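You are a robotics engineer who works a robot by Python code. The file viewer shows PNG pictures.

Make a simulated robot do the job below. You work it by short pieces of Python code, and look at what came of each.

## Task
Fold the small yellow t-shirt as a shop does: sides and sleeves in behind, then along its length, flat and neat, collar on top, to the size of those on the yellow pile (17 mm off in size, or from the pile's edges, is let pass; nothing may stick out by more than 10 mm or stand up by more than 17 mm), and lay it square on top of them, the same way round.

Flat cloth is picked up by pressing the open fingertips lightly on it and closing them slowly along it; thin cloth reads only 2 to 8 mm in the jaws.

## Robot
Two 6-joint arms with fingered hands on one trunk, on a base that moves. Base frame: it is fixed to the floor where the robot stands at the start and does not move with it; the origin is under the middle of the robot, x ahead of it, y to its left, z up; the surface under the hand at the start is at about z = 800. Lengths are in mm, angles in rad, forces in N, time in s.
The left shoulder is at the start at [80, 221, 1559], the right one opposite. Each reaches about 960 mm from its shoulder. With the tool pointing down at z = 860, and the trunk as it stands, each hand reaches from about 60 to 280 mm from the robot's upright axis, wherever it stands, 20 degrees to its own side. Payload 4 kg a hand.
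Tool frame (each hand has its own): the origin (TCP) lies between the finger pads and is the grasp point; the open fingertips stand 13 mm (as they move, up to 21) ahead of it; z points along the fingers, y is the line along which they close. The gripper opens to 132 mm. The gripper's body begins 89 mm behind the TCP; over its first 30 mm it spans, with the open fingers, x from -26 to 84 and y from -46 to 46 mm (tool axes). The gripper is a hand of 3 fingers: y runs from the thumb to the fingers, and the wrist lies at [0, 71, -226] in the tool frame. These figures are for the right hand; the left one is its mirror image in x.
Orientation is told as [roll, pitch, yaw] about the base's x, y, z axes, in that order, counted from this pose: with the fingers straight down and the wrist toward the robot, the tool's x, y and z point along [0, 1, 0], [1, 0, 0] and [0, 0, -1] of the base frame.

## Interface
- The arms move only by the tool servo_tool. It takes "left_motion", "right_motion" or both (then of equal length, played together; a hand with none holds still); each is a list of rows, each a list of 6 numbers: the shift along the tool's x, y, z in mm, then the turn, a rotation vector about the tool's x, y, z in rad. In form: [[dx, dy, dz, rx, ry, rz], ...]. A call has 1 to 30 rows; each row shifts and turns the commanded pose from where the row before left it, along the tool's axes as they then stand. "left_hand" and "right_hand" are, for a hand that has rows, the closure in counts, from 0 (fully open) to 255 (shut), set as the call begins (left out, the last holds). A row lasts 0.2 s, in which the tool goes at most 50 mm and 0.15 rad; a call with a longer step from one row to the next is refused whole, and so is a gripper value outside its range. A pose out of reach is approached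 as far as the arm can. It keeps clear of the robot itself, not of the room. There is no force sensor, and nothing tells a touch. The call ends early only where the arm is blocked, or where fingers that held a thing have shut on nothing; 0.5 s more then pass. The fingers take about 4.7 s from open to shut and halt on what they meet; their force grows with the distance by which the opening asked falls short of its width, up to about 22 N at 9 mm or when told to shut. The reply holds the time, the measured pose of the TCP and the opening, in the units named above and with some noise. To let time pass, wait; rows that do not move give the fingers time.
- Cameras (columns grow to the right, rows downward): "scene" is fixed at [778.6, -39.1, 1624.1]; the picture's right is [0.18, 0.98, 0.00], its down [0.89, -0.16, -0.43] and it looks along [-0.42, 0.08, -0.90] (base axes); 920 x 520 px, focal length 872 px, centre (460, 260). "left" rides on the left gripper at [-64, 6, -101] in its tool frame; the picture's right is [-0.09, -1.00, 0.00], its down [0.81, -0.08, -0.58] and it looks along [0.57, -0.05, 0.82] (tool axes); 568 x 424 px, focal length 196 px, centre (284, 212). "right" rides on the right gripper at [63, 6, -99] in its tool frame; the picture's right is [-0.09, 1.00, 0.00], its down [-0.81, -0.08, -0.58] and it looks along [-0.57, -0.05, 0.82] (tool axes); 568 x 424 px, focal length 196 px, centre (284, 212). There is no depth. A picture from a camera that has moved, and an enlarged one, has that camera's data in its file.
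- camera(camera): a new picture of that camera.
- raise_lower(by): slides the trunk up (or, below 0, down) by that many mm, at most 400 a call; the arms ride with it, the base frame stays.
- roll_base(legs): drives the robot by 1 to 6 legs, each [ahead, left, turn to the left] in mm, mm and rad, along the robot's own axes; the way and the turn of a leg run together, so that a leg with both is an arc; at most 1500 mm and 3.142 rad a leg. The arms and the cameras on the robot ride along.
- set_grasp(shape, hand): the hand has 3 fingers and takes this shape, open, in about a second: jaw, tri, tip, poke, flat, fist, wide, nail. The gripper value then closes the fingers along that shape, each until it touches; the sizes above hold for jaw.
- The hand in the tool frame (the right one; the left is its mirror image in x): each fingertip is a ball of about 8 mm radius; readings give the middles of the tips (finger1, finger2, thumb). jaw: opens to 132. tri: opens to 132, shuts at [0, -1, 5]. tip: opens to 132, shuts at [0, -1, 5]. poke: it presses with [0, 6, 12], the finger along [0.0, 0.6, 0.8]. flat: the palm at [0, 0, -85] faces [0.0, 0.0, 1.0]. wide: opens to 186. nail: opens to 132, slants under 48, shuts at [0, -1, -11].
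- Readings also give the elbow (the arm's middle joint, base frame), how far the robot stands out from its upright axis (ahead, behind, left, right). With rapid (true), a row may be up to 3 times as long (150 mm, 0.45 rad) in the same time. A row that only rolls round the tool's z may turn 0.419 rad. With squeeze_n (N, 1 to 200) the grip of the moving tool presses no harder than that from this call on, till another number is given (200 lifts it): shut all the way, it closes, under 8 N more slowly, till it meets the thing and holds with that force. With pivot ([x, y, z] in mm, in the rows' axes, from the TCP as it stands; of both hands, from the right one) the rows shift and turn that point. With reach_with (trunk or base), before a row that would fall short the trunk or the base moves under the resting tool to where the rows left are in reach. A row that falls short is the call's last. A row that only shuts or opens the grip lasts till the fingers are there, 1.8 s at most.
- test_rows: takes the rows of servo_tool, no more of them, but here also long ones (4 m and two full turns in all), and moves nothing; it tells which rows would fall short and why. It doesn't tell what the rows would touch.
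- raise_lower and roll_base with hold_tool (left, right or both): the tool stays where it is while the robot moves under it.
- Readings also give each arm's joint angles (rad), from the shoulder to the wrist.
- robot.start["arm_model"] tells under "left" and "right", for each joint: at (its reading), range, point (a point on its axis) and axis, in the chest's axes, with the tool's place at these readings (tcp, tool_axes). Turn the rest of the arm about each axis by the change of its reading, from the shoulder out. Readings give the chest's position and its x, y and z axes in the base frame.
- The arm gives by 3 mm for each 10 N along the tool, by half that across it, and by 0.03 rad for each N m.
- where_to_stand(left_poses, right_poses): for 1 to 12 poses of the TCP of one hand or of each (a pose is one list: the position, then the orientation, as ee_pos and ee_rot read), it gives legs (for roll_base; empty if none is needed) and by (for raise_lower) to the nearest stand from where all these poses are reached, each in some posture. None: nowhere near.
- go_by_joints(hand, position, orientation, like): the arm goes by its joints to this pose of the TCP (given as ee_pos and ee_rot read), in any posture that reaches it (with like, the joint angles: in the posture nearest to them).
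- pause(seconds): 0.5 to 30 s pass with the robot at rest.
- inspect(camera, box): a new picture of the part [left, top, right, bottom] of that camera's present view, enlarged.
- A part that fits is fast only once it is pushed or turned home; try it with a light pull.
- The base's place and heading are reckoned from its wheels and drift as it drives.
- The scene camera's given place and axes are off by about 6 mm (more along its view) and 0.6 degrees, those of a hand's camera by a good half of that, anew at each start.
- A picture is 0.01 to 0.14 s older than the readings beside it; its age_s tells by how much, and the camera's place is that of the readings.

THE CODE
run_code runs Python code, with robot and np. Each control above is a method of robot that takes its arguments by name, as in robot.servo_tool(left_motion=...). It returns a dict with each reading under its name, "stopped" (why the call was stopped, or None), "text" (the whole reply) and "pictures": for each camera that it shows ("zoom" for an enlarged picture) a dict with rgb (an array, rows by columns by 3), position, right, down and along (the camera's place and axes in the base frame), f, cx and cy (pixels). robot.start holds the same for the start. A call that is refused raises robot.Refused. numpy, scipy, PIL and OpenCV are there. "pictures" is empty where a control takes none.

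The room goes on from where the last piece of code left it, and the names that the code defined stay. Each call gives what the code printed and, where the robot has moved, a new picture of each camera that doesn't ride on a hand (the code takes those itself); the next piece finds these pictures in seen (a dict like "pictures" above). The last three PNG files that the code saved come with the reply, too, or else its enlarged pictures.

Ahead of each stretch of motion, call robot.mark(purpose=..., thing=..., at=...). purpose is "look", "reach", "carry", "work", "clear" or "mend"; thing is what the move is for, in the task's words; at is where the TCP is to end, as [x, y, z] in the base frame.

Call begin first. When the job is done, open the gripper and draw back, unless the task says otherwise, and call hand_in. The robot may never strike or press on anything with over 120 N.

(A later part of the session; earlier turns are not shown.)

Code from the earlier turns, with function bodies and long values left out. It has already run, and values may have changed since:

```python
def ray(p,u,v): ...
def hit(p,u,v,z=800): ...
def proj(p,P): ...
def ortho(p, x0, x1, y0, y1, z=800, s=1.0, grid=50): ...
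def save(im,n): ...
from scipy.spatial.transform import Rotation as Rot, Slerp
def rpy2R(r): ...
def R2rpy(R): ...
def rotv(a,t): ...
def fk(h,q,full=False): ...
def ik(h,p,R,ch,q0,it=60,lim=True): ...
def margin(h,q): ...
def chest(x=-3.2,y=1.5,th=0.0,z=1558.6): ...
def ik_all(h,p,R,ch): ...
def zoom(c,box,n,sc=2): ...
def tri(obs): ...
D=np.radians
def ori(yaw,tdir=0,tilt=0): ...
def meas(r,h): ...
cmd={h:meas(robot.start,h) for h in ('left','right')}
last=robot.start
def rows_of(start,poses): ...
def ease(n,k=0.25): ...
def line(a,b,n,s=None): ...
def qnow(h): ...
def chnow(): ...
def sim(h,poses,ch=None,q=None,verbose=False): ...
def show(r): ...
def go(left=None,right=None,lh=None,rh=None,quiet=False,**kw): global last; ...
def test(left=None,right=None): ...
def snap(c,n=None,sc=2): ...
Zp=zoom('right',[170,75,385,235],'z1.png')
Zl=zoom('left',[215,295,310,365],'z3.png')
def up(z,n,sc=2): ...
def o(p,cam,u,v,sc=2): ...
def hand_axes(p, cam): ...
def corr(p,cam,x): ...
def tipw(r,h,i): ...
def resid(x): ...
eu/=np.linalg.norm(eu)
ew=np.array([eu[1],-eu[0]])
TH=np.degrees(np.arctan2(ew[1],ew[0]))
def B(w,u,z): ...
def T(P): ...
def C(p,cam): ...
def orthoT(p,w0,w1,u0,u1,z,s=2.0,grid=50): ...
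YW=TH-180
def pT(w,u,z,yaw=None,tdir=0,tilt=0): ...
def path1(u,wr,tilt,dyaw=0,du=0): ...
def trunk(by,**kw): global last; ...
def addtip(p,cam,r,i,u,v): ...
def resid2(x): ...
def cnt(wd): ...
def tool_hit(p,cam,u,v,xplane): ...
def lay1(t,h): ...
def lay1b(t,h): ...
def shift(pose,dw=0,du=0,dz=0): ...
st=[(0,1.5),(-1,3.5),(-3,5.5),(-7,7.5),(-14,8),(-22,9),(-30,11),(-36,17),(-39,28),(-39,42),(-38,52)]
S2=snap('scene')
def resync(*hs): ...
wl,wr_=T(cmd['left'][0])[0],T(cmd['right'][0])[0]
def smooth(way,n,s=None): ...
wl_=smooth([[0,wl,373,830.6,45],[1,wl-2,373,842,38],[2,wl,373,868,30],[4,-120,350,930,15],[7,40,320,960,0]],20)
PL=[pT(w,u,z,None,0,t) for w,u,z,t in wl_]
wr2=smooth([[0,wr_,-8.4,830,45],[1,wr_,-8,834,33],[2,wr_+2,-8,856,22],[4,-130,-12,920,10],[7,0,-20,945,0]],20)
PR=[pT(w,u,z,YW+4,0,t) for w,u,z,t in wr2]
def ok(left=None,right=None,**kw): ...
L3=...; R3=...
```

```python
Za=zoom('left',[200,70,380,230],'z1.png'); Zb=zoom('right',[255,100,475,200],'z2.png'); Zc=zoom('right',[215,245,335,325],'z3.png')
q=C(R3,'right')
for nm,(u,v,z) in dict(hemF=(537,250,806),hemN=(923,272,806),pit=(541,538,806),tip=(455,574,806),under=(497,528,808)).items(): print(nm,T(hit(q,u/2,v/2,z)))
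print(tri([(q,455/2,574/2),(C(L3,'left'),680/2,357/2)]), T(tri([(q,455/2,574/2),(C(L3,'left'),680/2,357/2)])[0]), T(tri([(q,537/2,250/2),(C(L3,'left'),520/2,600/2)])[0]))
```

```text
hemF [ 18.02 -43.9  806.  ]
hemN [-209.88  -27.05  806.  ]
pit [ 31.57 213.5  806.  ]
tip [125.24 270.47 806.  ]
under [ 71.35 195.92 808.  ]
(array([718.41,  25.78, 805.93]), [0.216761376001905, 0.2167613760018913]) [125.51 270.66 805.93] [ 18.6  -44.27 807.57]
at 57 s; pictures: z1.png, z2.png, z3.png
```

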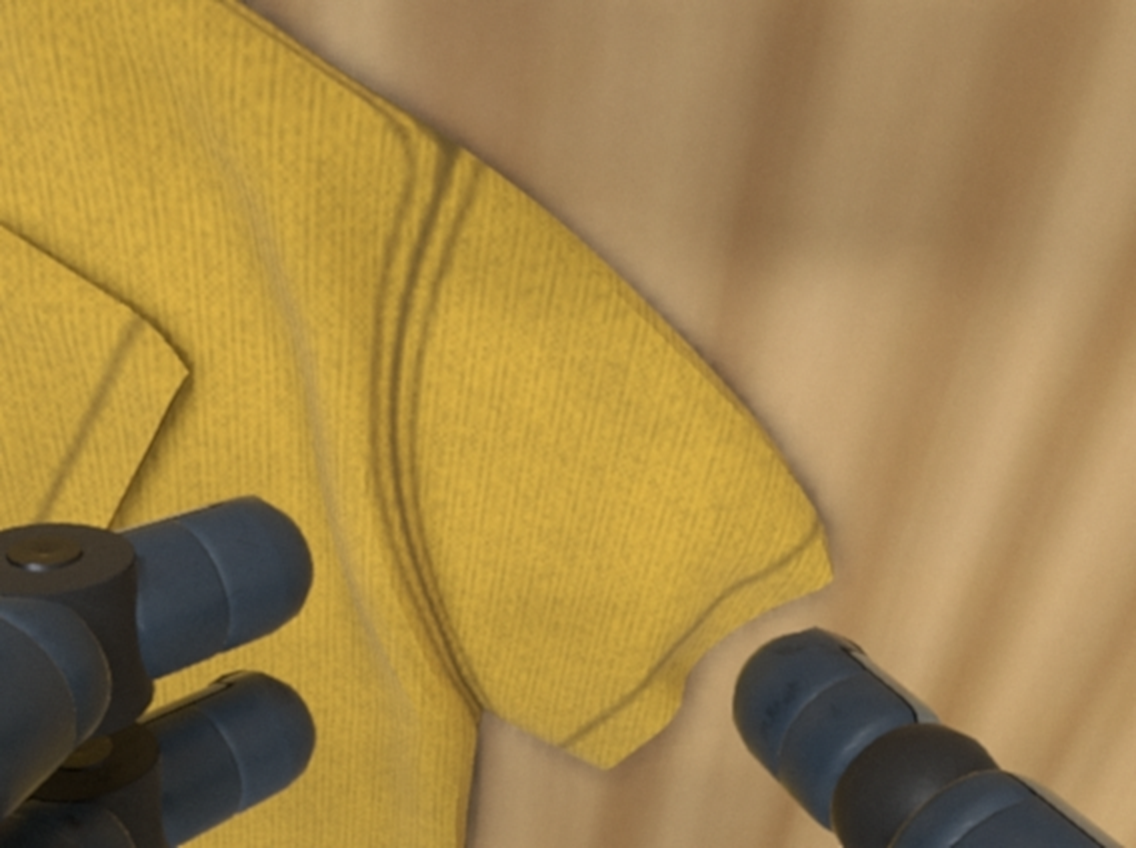

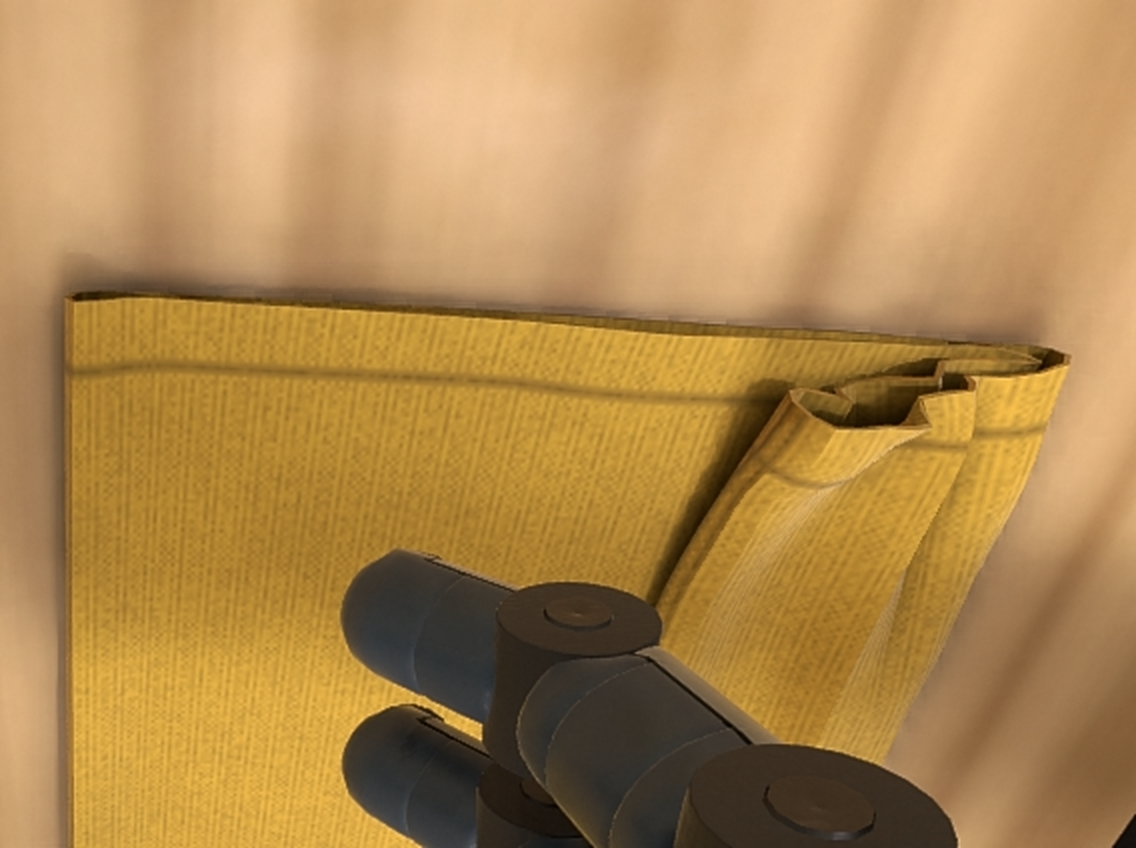

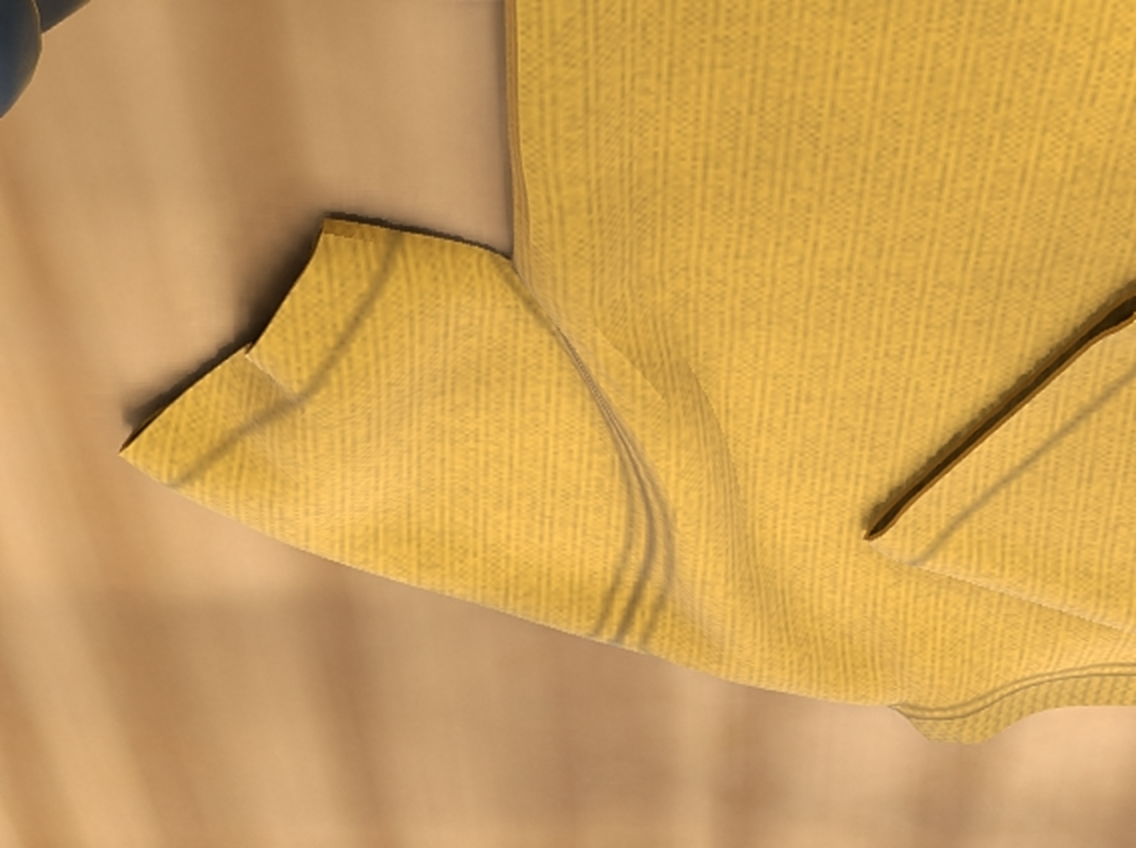

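```python
def tr(*obs):
    P,e=tri([(C(p,cam),u/2,v/2) for p,cam,u,v in obs]); return T(P).round(1),np.round(e,1)
print('sleeve1 tip',tr((Za,'left',188,372),(Zc,'right',867,538)))
print('sleeve1 stitch',tr((Za,'left',143,316),(Zc,'right',915,566)))
print('sleeve2 under',tr((Za,'left',608,768),(Zc,'right',326,220)))
print('sleeve2 pit',tr((Za,'left',480,711),(Zc,'right',513,262)))
print('sh2',tr((Za,'left',452,143),(Zc,'right',620,642)))
Zd=zoom('scene',[70,320,260,450],'z1.png',1)
```

```text
sleeve1 tip (array([-41.4, 308.4, 806.9]), array([0.3, 0.3]))
sleeve1 stitch (array([-52. , 320.1, 806.6]), array([1.6, 1.6]))
sleeve2 under (array([ 72.6, 200.3, 803.3]), array([1.8, 1.8]))
sleeve2 pit (array([ 34.3, 215.7, 801.6]), array([0.2, 0.2]))
sh2 (array([ 18.2, 361.2, 802.5]), array([1., 1.]))
at 57 s; pictures: z1.png
```

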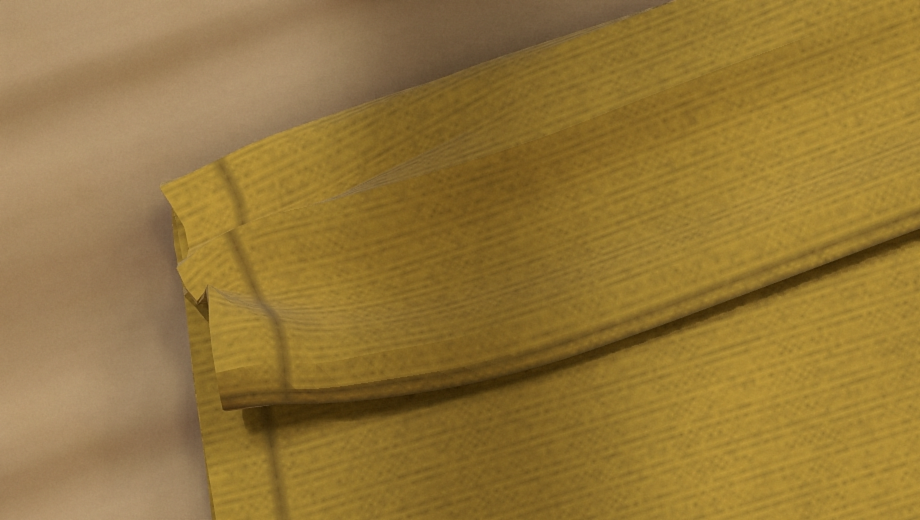

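```python
print(T(cmd['left'][0]), T(cmd['right'][0]))
gl=pT(104,276,812,None,180,3.5); gr=pT(0,-19,812,YW+4,180,4)
def approach(h,goal,n,hover=22):
    a=cmd[h]; s=ease(n); out=[]
    rv=Rot.from_matrix(goal[1]@a[1].T).as_rotvec()
    for t in s:
        th=min(1,t/0.8); th=th*th*(3-2*th)*0.5+th*0.5
        p=a[0]+(goal[0]-a[0])*np.array([th,th,t])
        out.append((p,Rot.from_rotvec(rv*th).as_matrix()@a[1]))
    return out
PL=approach('left',shift(gl,0,0,6),11)+[shift(gl,0,0,2),gl]; PR=approach('right',shift(gr,0,0,6),11)+[shift(gr,0,0,2),gr]
if ok(PL,PR):
    robot.mark(purpose='reach',thing='yellow t-shirt, far sleeve and hem corner',at=[float(v) for v in gl[0]])
    r=go(PL,PR,lh=cnt(41),rh=cnt(35))
    za=zoom('right',[190,120,380,262],'z1.png'); zb=zoom('left',[190,120,380,262],'z2.png')
```

```text
[ 40. 320. 960.] [  0. -20. 945.]
left pos [698.3  26.1 815. ] err [ 2.01 -1.13  3.  ] rot err [0.002, -0.014, -0.0] w 41.1 q [-0.35  0.67  0.73 -0.41 -0.86 -2.43]
right pos [ 647.6 -280.9  815.7] err [1.42 0.63 3.7 ] rot err [0.01, -0.01, -0.001] w 34.5 q [ 0.15  0.38  1.22  0.28 -1.02  2.67]
t 60.0 stopped None chest [2.2, -0.3, 1408.9] base [-3.2, 1.5, 0.001]
at 60 s; pictures: scene, z1.png, z2.png
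```

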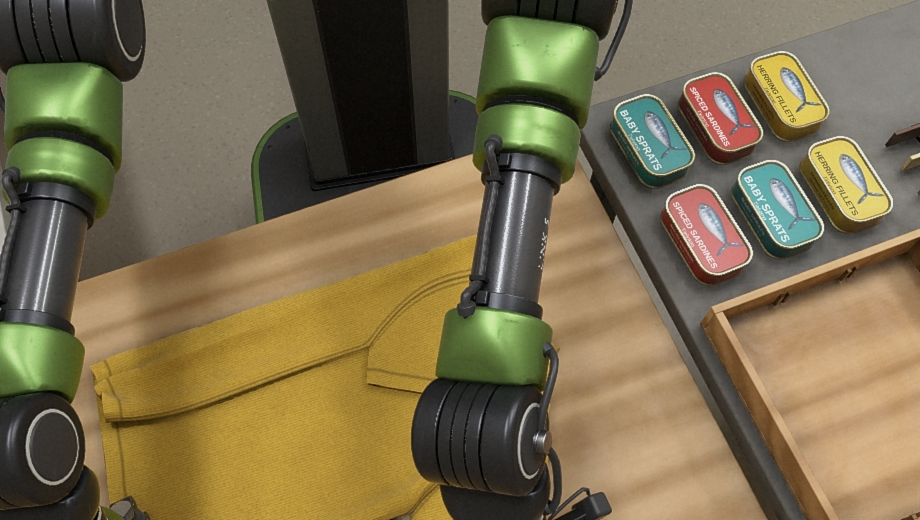

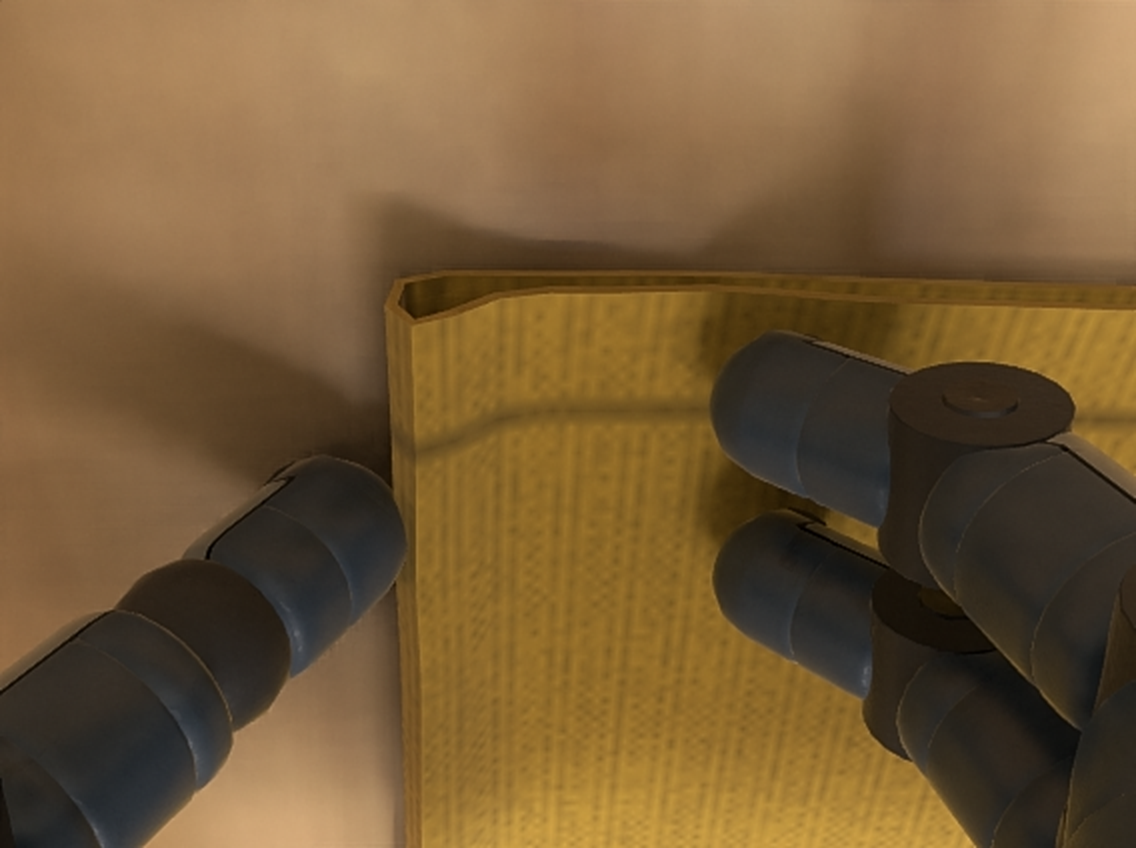

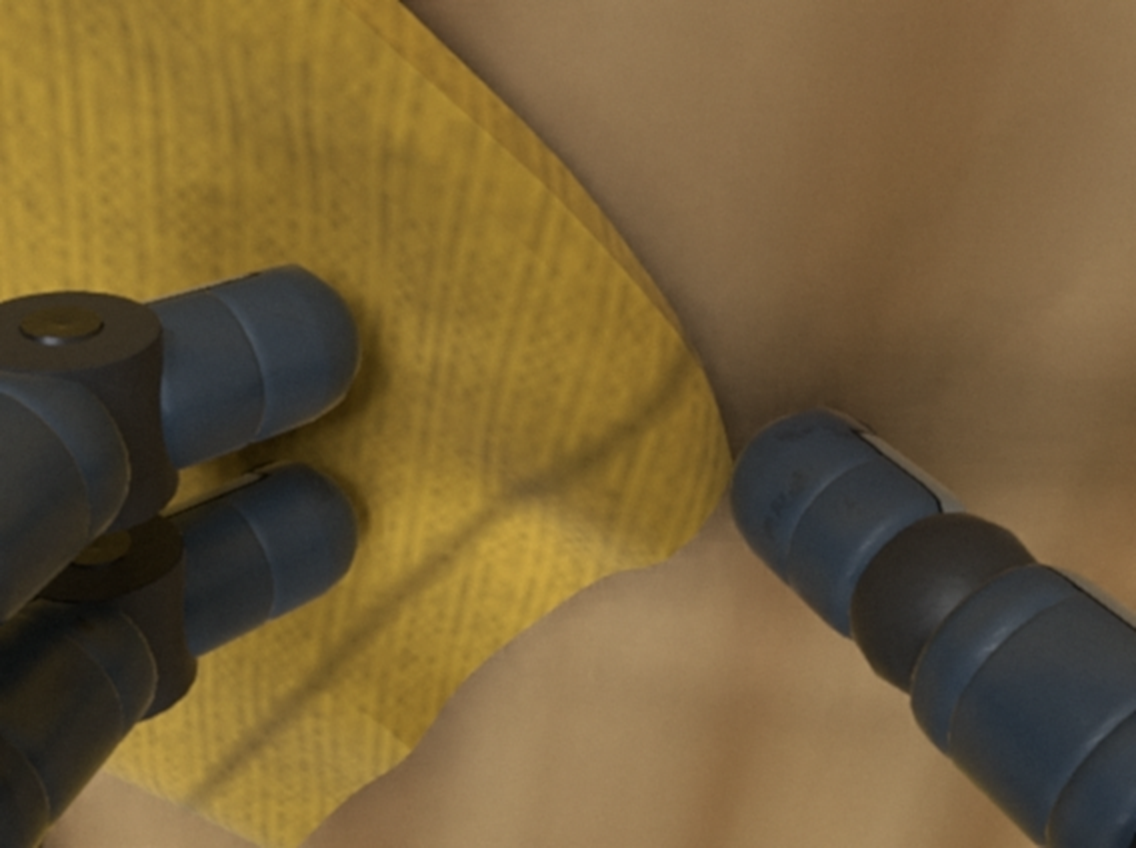

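```python
print(T(cmd['left'][0]),T(cmd['right'][0]))
robot.mark(purpose='work',thing='yellow t-shirt, pinch far sleeve and hem corner',at=[float(v) for v in gl[0]])
PR=[shift(gr,dw,0,0.5) for dw in (-2,-4.5,-7,-9.5,-11,-11,-11,-11)]
PL=[shift(gl,dw,0,0.3) for dw in (-1,-2,-3,-4,-5,-6,-6,-6)]
r=go(PL,PR,lh=255,rh=255)
print(r['left_fingertips'],r['right_fingertips'])
za=zoom('right',[190,120,380,262],'z1.png'); zb=zoom('left',[190,120,380,262],'z2.png')
```

```text
[104. 276. 812.] [ -0. -19. 812.]
left pos [692.3  24.1 815.5] err [ 1.91 -2.06  3.2 ] rot err [-0.003, -0.001, -0.0] w 9.5 q [-0.35  0.66  0.76 -0.4  -0.89 -2.44]
right pos [ 636.5 -283.2  815.4] err [1.15 0.28 2.9 ] rot err [0.009, -0.007, -0.003] w 0.0 q [ 0.15  0.35  1.26  0.28 -1.04  2.67]
t 62.2 stopped None chest [2.0, -0.7, 1408.8] base [-3.3, 1.5, 0.001]
[[-12.2, 4.9, 4.6], [12.7, 3.8, 6.0], [0.3, -22.3, 4.0]] [[11.4, 4.7, 4.9], [-12.6, 4.4, 4.6], [-0.3, -7.9, 3.9]]
at 63 s; pictures: scene, z1.png, z2.png
```

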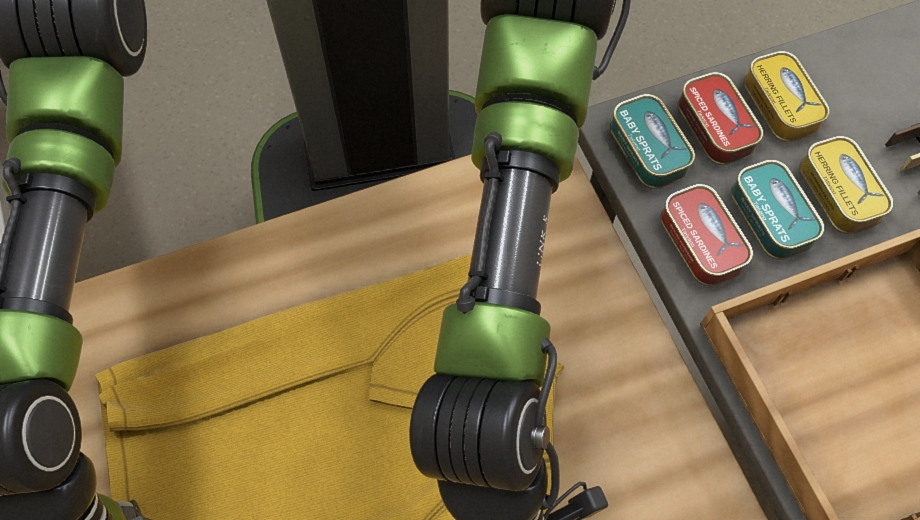

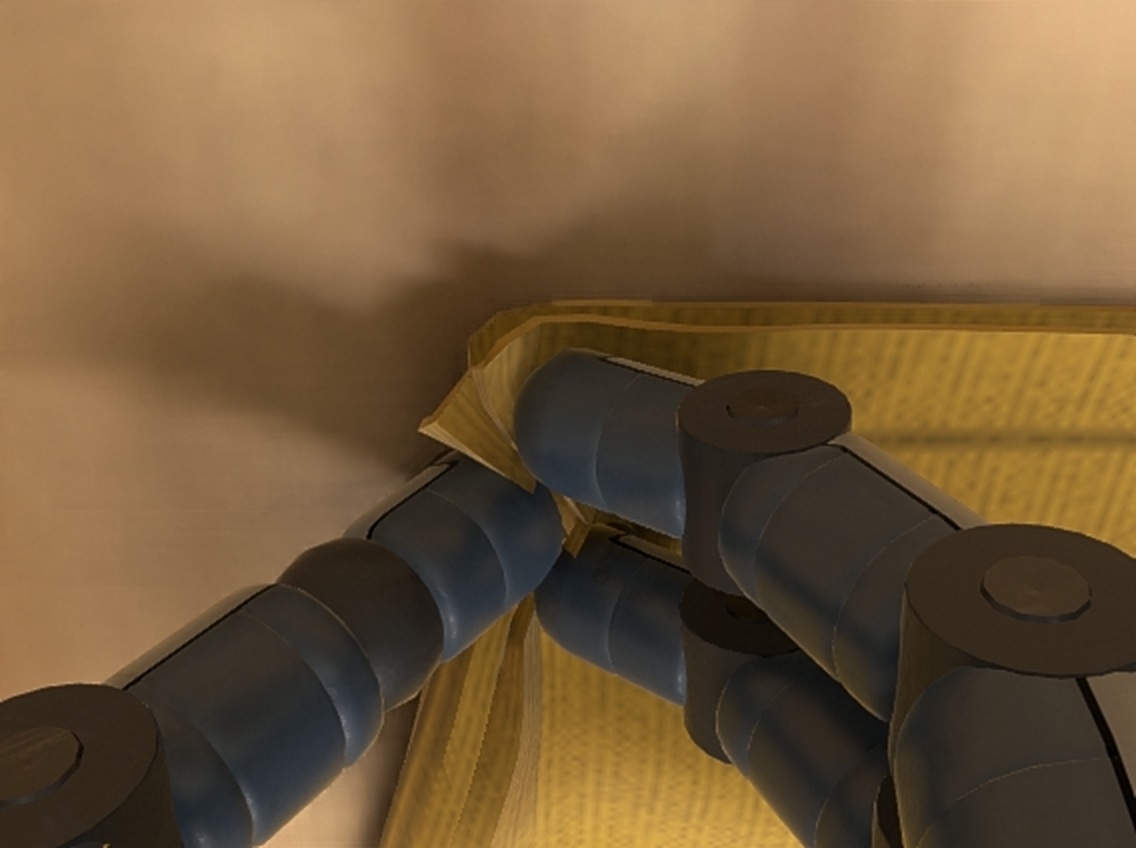

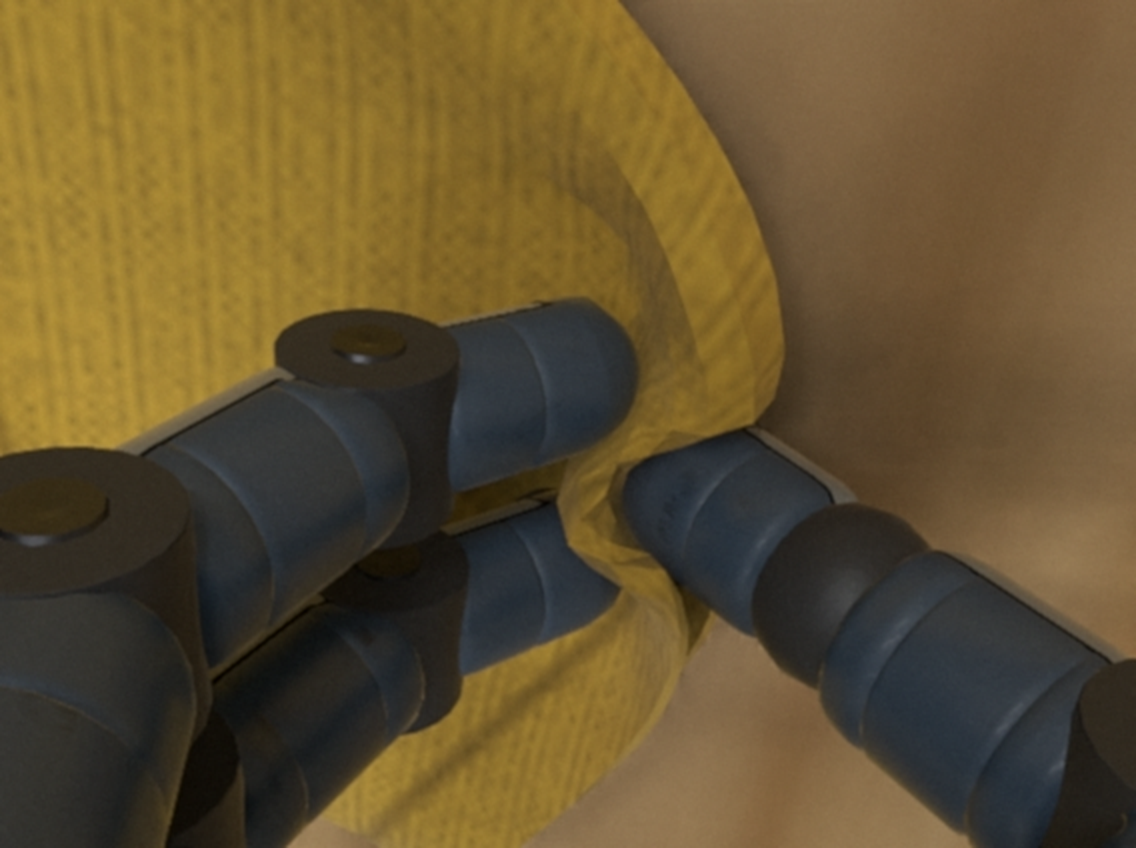

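```python
robot.mark(purpose='work',thing='yellow t-shirt, fold second side and sleeve onto the back',at=[float(v) for v in B(-140,300,828)])
s=ease(6)
PL=[pT(98-4*t,276+4*t,812.3+45*t,None,180,3.5*(1-t)) for t in s]
PR=[pT(-11-3*t,-19,812.5+24*t,YW+4,180,4*(1-t)) for t in s]
r=go(PL,PR)
print(r['left_fingertips'],r['right_fingertips'])
za=zoom('right',[190,120,380,262],'z1.png'); zb=zoom('left',[140,80,430,296],'z2.png')
S4=snap('scene'); save(orthoT(C(S4,'scene'),-260,120,-100,460,806,s=1.8),'o1.png')
```

```text
left pos [686.7  28.5 856.7] err [ 0.96 -0.89 -0.6 ] rot err [-0.002, 0.009, -0.0] w 6.2 q [-0.36  0.56  1.05 -0.39 -1.02 -2.49]
right pos [ 633.3 -283.7  836.3] err [ 0.9   0.31 -0.2 ] rot err [0.002, 0.0, -0.001] w 0.0 q [ 0.16  0.29  1.4   0.3  -1.05  2.67]
t 65.1 stopped None chest [4.3, -1.0, 1408.7] base [-3.2, 1.5, 0.001]
[[-12.1, -0.6, 2.6], [11.8, -1.5, 2.9], [0.3, -15.4, 1.7]] [[11.4, 4.7, 4.9], [-12.4, 2.8, 5.2], [-0.3, -7.9, 3.9]]
at 65 s; pictures: scene, z1.png, z2.png, o1.png
```

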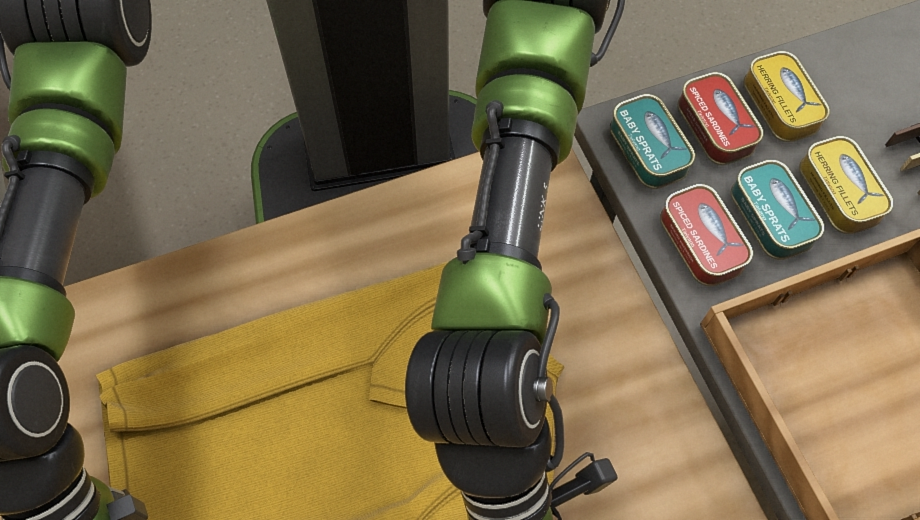

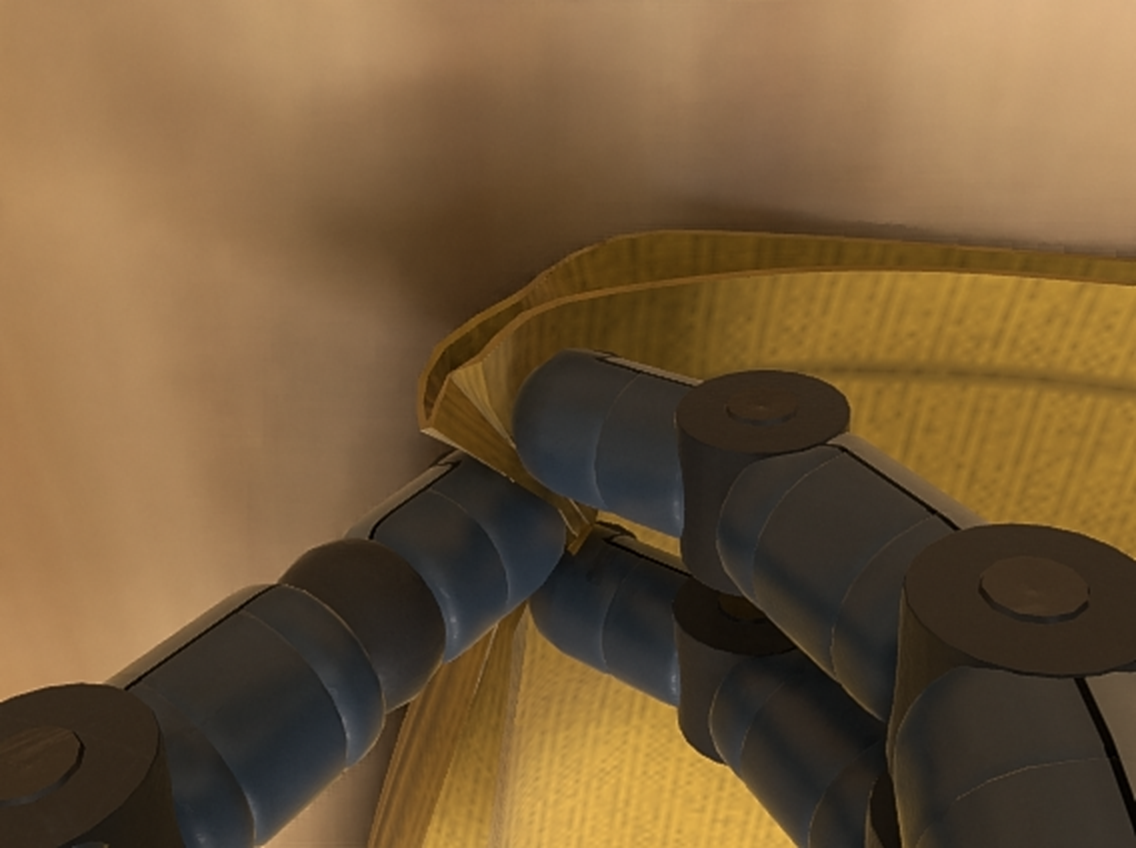

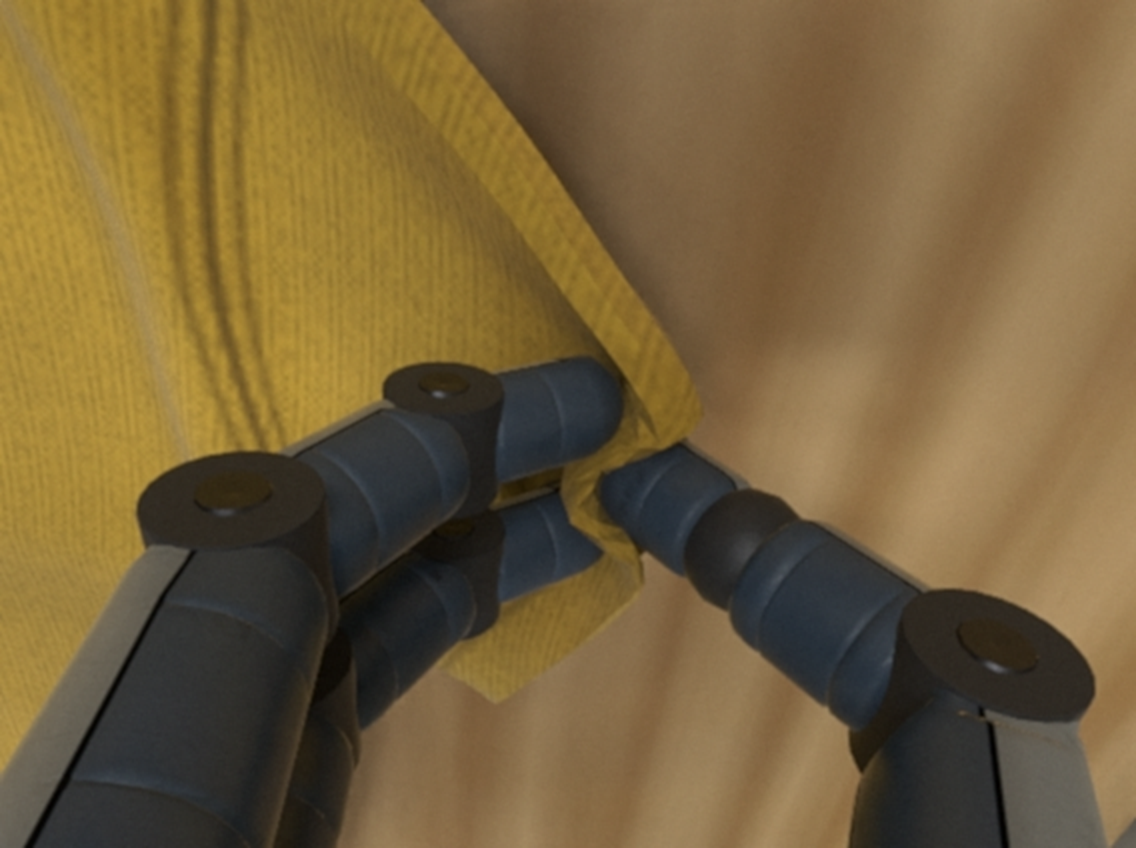

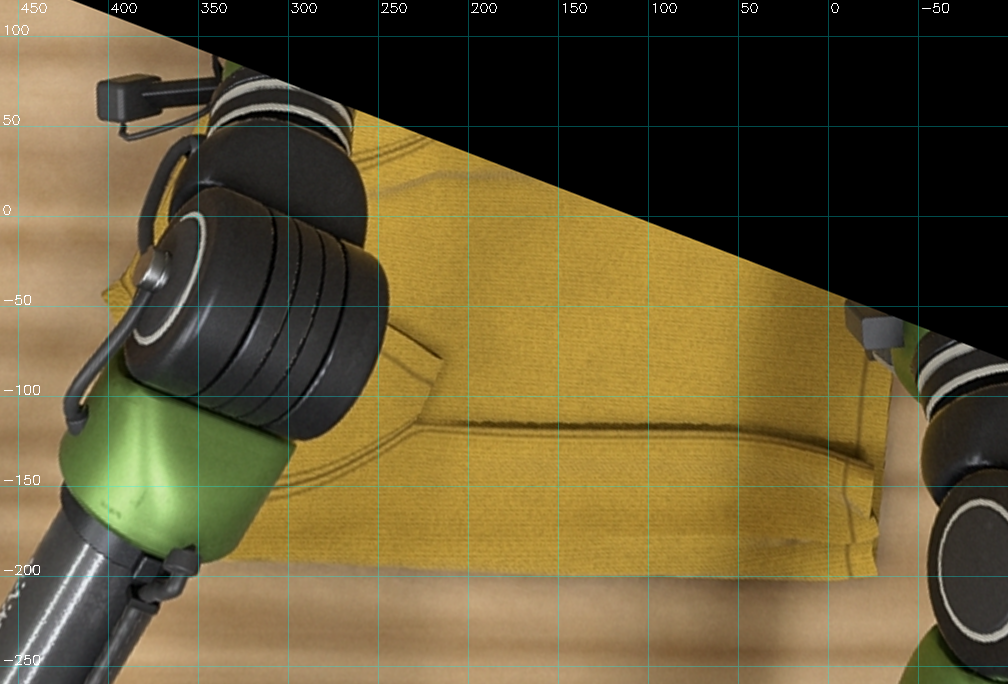

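```python
ang=D(4.1); ax_a=np.array([np.sin(ang),np.cos(ang)]); ax_n=np.array([np.cos(ang),-np.sin(ang)]); A0=np.array([-37.,-40.])
def pin(h,wu,z,yaw,tdir,tilt,off):
    R=ori(yaw,TH+tdir,tilt); return (B(wu[0],wu[1],z)-R@np.array(off),R)
offL=(0,-8,2); offR=(0,-2,4)
def cur(h,off):
    P=T(cmd[h][0]+cmd[h][1]@np.array(off)); d=P[:2]-A0; return d@ax_a,d@ax_n,P[2]
print(cur('left',offL),cur('right',offR))
aL,nL,zL=cur('left',offL); aR,nR,zR=cur('right',offR)
# columns: k, along, normal, z, tilt
WL=[[0,aL,nL,zL,0],[1,331,82,908,0],[2,332,15,935,6],[3,332,-55,920,22],[4,332,-104,876,36],[5,332,-131,828,45]]
WR=[[0,aR,nR,zR,0],[1,aR,20,853,0],[2,aR,-2,864,6],[3,aR,-28,857,22],[4,aR,-48,840,36],[5,aR,-60,820,45]]
def fold2(W,ks,yaw,off):
    from scipy.interpolate import PchipInterpolator,CubicSpline
    W=np.array(W,float); f=CubicSpline(W[:,0],W[:,1:],bc_type='natural')
    return [pin(None,A0+a*ax_a+n_*ax_n,z,yaw,0,max(0,t),off) for a,n_,z,t in f(ks)]
ks=4.2*ease(22,0.2)
PL=fold2(WL,ks,YW,offL); PR=fold2(WR,ks,YW+4,offR)
print(sim('left',PL),sim('right',PR))
if ok(PL,PR):
    r=go(PL,PR)
    za=zoom('right',[140,100,430,316],'z1.png'); zb=snap('left','z2.png')
    S4=snap('scene'); save(orthoT(C(S4,'scene'),-260,120,-100,460,806,s=1.8),'o1.png')
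```

```text
(np.float64(329.11919530014546), np.float64(115.76508664094169), np.float64(855.3)) (np.float64(22.872500125076762), np.float64(23.419738991858363), np.float64(832.5))
(array([-0.92, -0.19,  1.77, -1.33, -1.11, -1.69]), {'margin': np.float64(0.44), 'step': np.float64(0.11), 'bad': []}) (array([ 0.37, -0.19,  1.7 ,  1.29, -0.61,  1.73]), {'margin': np.float64(0.32), 'step': np.float64(0.13), 'bad': []})
left pos [461.3   7.6 863.3] err [ 0.58 -0.68  0.36] rot err [-0.0, 0.002, 0.004] w 6.1 q [-0.92 -0.18  1.76 -1.33 -1.11 -1.68]
right pos [ 557.4 -291.9  837.7] err [ 0.91  0.37 -0.33] rot err [0.001, -0.002, -0.001] w 0.0 q [ 0.37 -0.19  1.69  1.31 -0.6   1.71]
t 69.9 stopped None chest [1.7, -0.7, 1408.7] base [-3.2, 1.5, 0.001]
at 70 s; pictures: scene, z1.png, z2.png, o1.png
```

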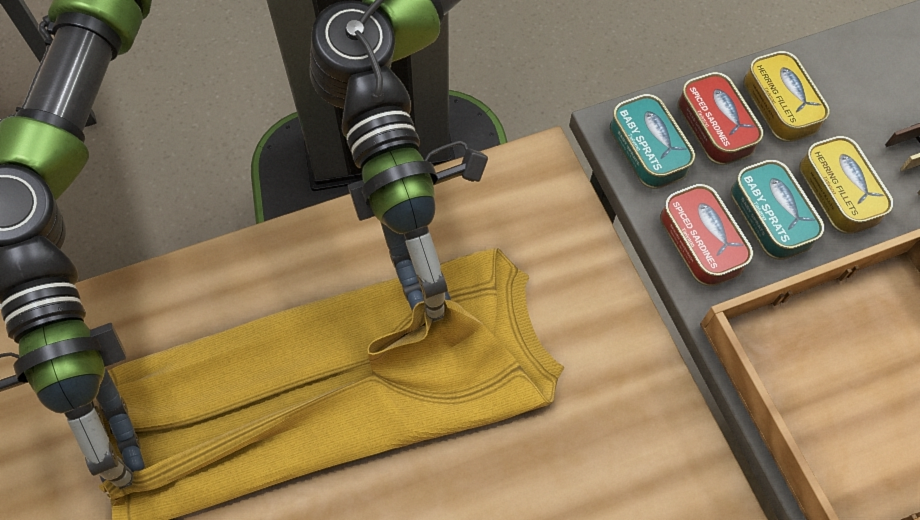

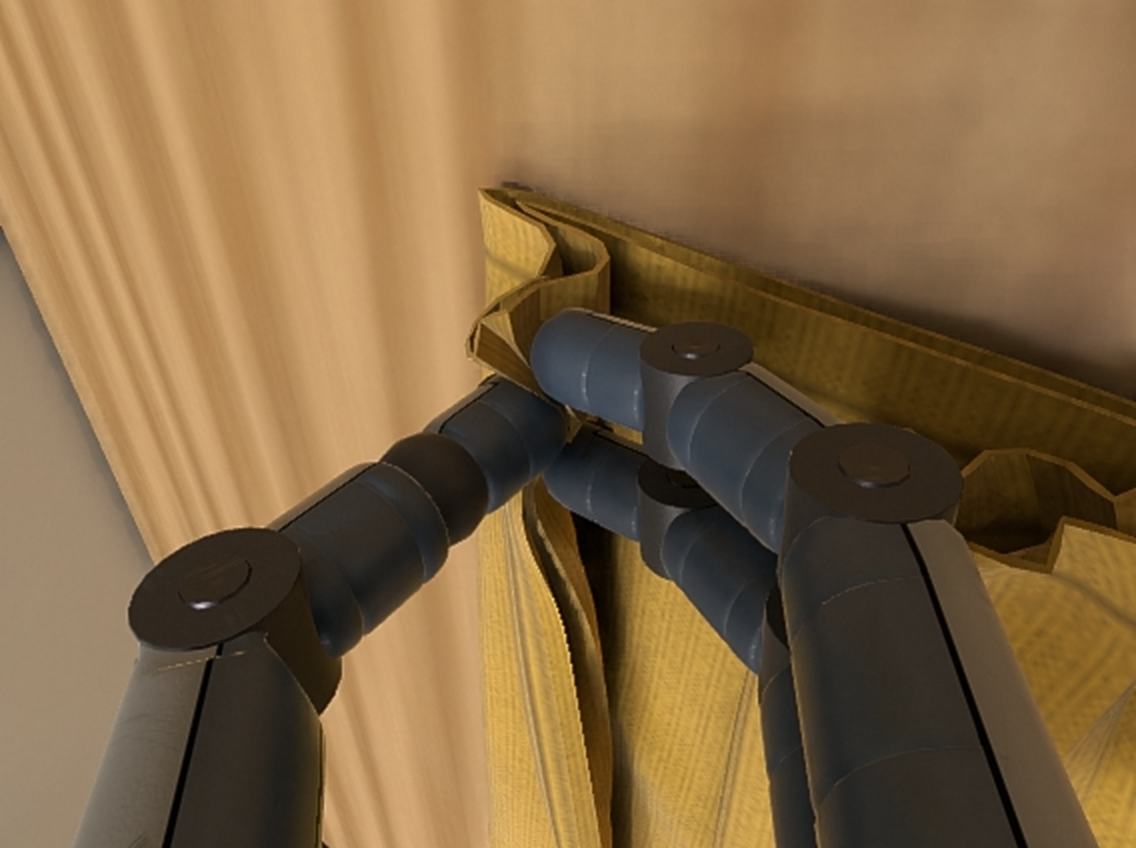

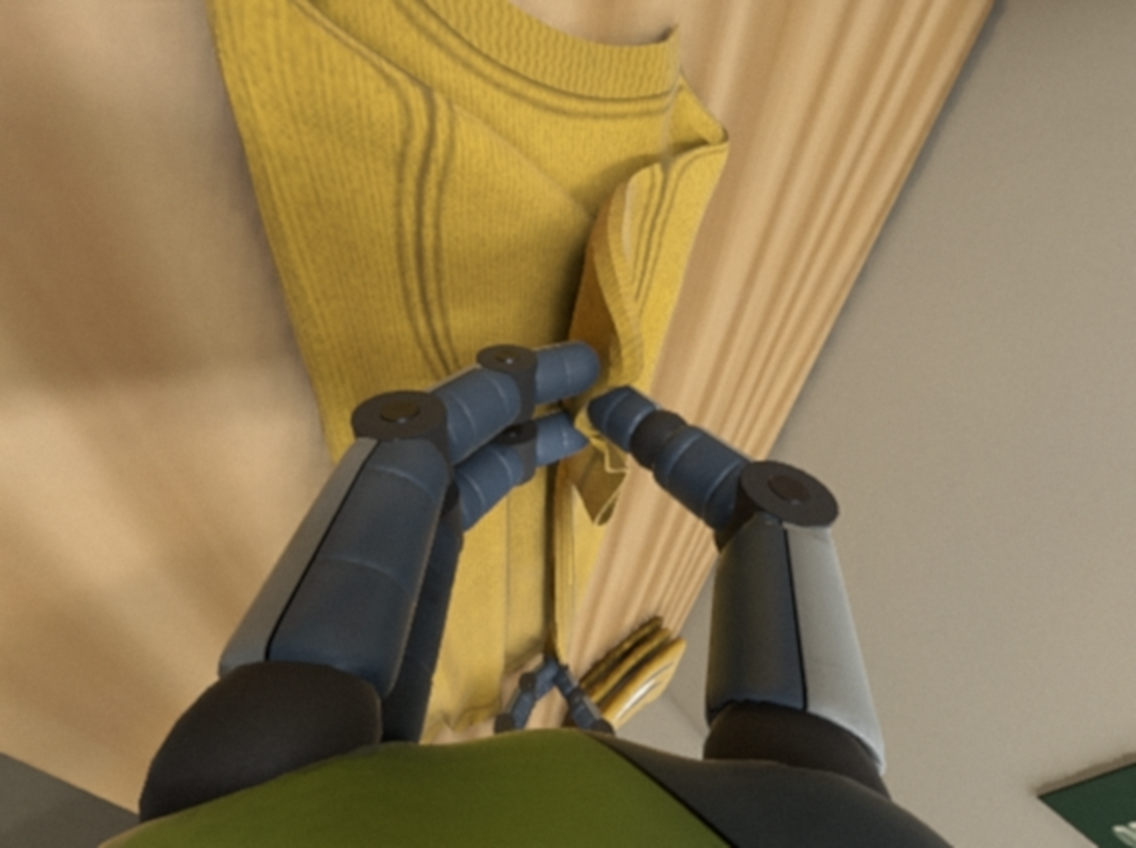

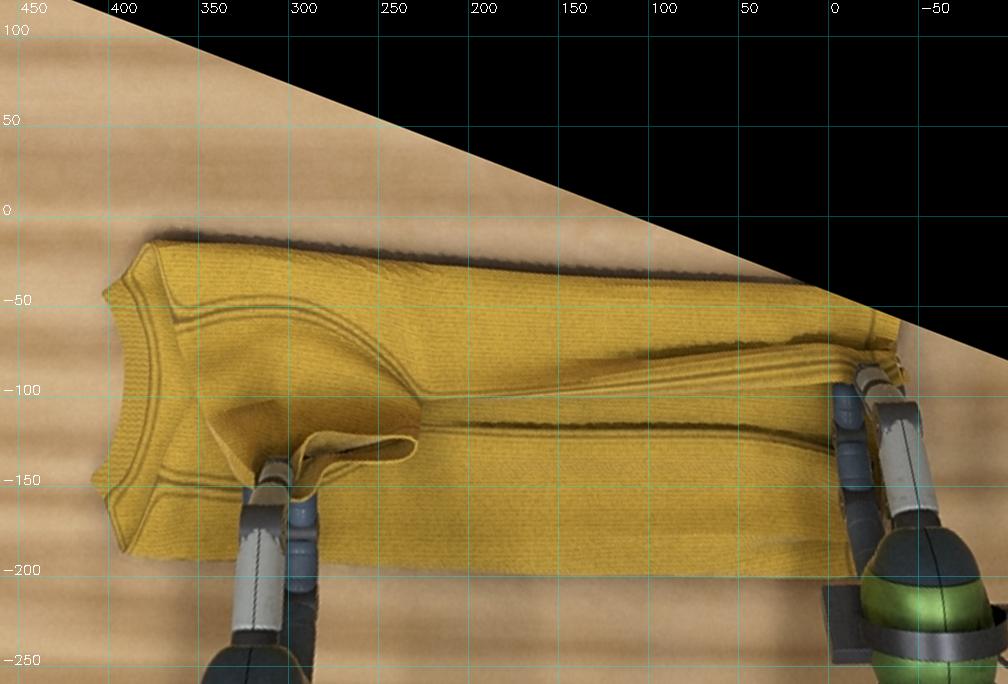

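```python
q=C(Zp,'right')
for zz in (852,857):
    P={nm:T(hit(q,u/2,v/2,zz)) for nm,(u,v) in dict(collarFar=(386,53),collarNear=(706,74),shFar=(244,140),shNear=(824,180),sideFar=(222,715),sideFar2=(232,370),sideNear=(761,730),sideNear2=(797,430),fold1=(400,769),fold2=(680,796)).items()}
    print(zz,'W',P['shFar'][0]-P['shNear'][0],P['sideFar2'][0]-P['sideNear2'][0],P['sideFar'][0]-P['sideNear'][0],'L',P['fold1'][1]-P['collarFar'][1],'collar',P['collarFar'][0]-P['collarNear'][0])
    print({k:v[:2].round(1).tolist() for k,v in P.items()})
print('fold-end corners',tr((Zp,'right',755,785),(Zl,'left',252,392)),'collar tip near',tr((Zp,'right',706,74),(Zl,'left',412,708)),'sh near',tr((Zp,'right',822,155),(Zl,'left',285,692)),'sh far',tr((Zp,'right',252,115),(Zl,'left',858,714)))
q=C(Zl,'left')
print('bottom shirt front edge on table',[T(hit(q,u/2,v/2,801)).round(0) for u,v in ((330,208),(600,212),(870,243))])
Ze=zoom('scene',[330,220,600,440],'z1.png',1.5)
```

```text
852 W 179.88861987048585 178.32664450100813 172.01766914240835 L 219.83839162860139 collar 98.59741858393735
{'collarFar': [119.5, -414.4], 'collarNear': [20.9, -414.7], 'shFar': [162.0, -385.3], 'shNear': [-17.8, -386.4], 'sideFar': [154.3, -205.5], 'sideFar2': [160.0, -314.8], 'sideNear': [-17.8, -219.3], 'sideNear2': [-18.3, -311.9], 'fold1': [94.7, -194.6], 'fold2': [5.0, -195.9]}
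857 W 177.12022065804308 175.58228333714126 169.3704000704518 L 216.45518467149932 collar 97.08005180357537
{'collarFar': [117.8, -411.7], 'collarNear': [20.8, -412.0], 'shFar': [159.7, -383.0], 'shNear': [-17.4, -384.1], 'sideFar': [152.1, -206.0], 'sideFar2': [157.7, -313.6], 'sideNear': [-17.3, -219.6], 'sideNear2': [-17.8, -310.7], 'fold1': [93.4, -195.2], 'fold2': [5.1, -196.5]}
fold-end corners (array([ -16.8, -202.4,  855.6]), array([0.7, 0.7])) collar tip near (array([  21.9, -415.3,  851.1]), array([1., 1.])) sh near (array([ -15.5, -391.4,  856.7]), array([0.5, 0.5])) sh far (array([ 160.9, -392. ,  855.3]), array([2.1, 2.1]))
bottom shirt front edge on table [array([  -5., -212.,  801.]), array([  71., -207.,  801.]), array([ 150., -216.,  801.])]
at 70 s; pictures: z1.png
```

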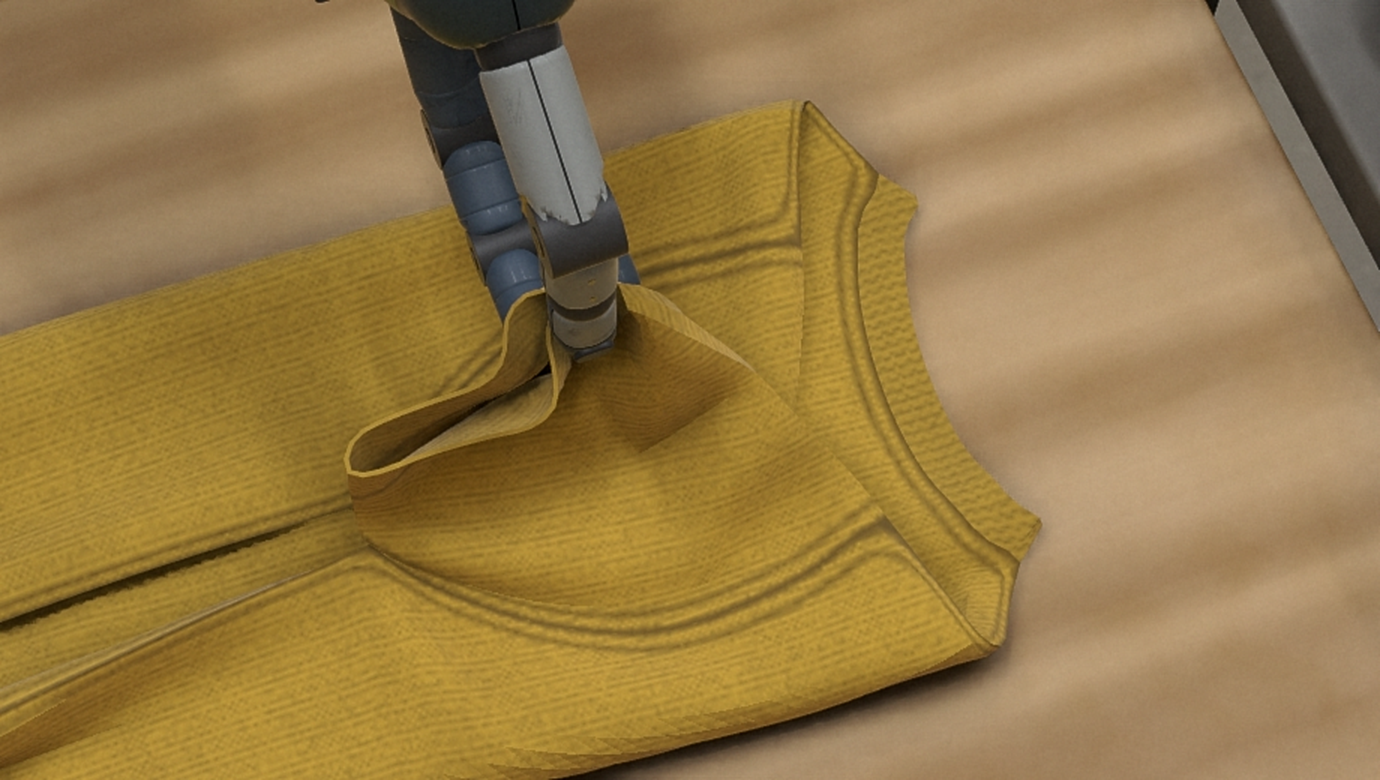

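```python
print(T(cmd['left'][0]+cmd['left'][1]@np.array(offL)),T(cmd['right'][0]+cmd['right'][1]@np.array(offR)))
gL=pin(None,(-160,302),826,YW,0,45,offL); gR=pin(None,(-103,-15),820,YW+4,0,45,offR)
PL=line(cmd['left'],gL,7); PR=line(cmd['right'],gR,7)
stL=[(-1,2),(-4,5),(-9,9),(-15,13),(-19,20),(-20,32),(-18,48)]
stR=[(-1,2),(-3,5),(-6,9),(-10,14),(-13,22),(-14,34),(-12,48)]
PL2=[shift(gL,a_,0,b_) for a_,b_ in stL]; PR2=[shift(gR,a_,0,b_) for a_,b_ in stR]
if ok(PL+PL2,PR+PR2):
    r=go(PL,PR)
    Ze=zoom('scene',[60,200,600,520],'z1.png',1.5)
    robot.mark(purpose='clear',thing='yellow t-shirt, second side fold',at=[float(v) for v in PL2[-1][0]])
    r=go(PL2,PR2,lh=cnt(26),rh=cnt(24))
    za=zoom('right',[140,100,430,316],'z2.png')
    S4=snap('scene'); save(orthoT(C(S4,'scene'),-260,120,-100,460,806,s=1.8),'o1.png')
```

```text
[-123.67  299.07  866.31] [-86.13 -13.55 836.11]
left pos [425.3   3.8 822.2] err [ 0.4  -1.01  0.44] rot err [0.001, 0.002, -0.002] w 6.0 q [-1.07 -0.21  1.59 -1.54 -1.24 -1.4 ]
right pos [ 540.6 -296.4  820.8] err [ 0.65  0.32 -0.62] rot err [0.004, -0.003, -0.0] w 0.0 q [ 0.43 -0.23  1.6   1.69 -0.66  1.31]
t 71.7 stopped None chest [1.4, -0.6, 1408.8] base [-3.2, 1.5, 0.001]
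left pos [407.3   1.5 870.1] err [ 0.11 -0.13  0.34] rot err [0.001, 0.004, -0.004] w 25.0 q [-1.13 -0.25  1.77 -1.49 -1.3  -1.54]
right pos [ 528.6 -298.7  868.8] err [ 0.46  0.14 -0.62] rot err [0.003, -0.001, -0.001] w 23.9 q [ 0.46 -0.28  1.79  1.52 -0.68  1.52]
t 73.6 stopped None chest [1.3, -0.5, 1408.7] base [-3.2, 1.5, 0.001]
at 74 s; pictures: scene, z1.png, z2.png, o1.png
```

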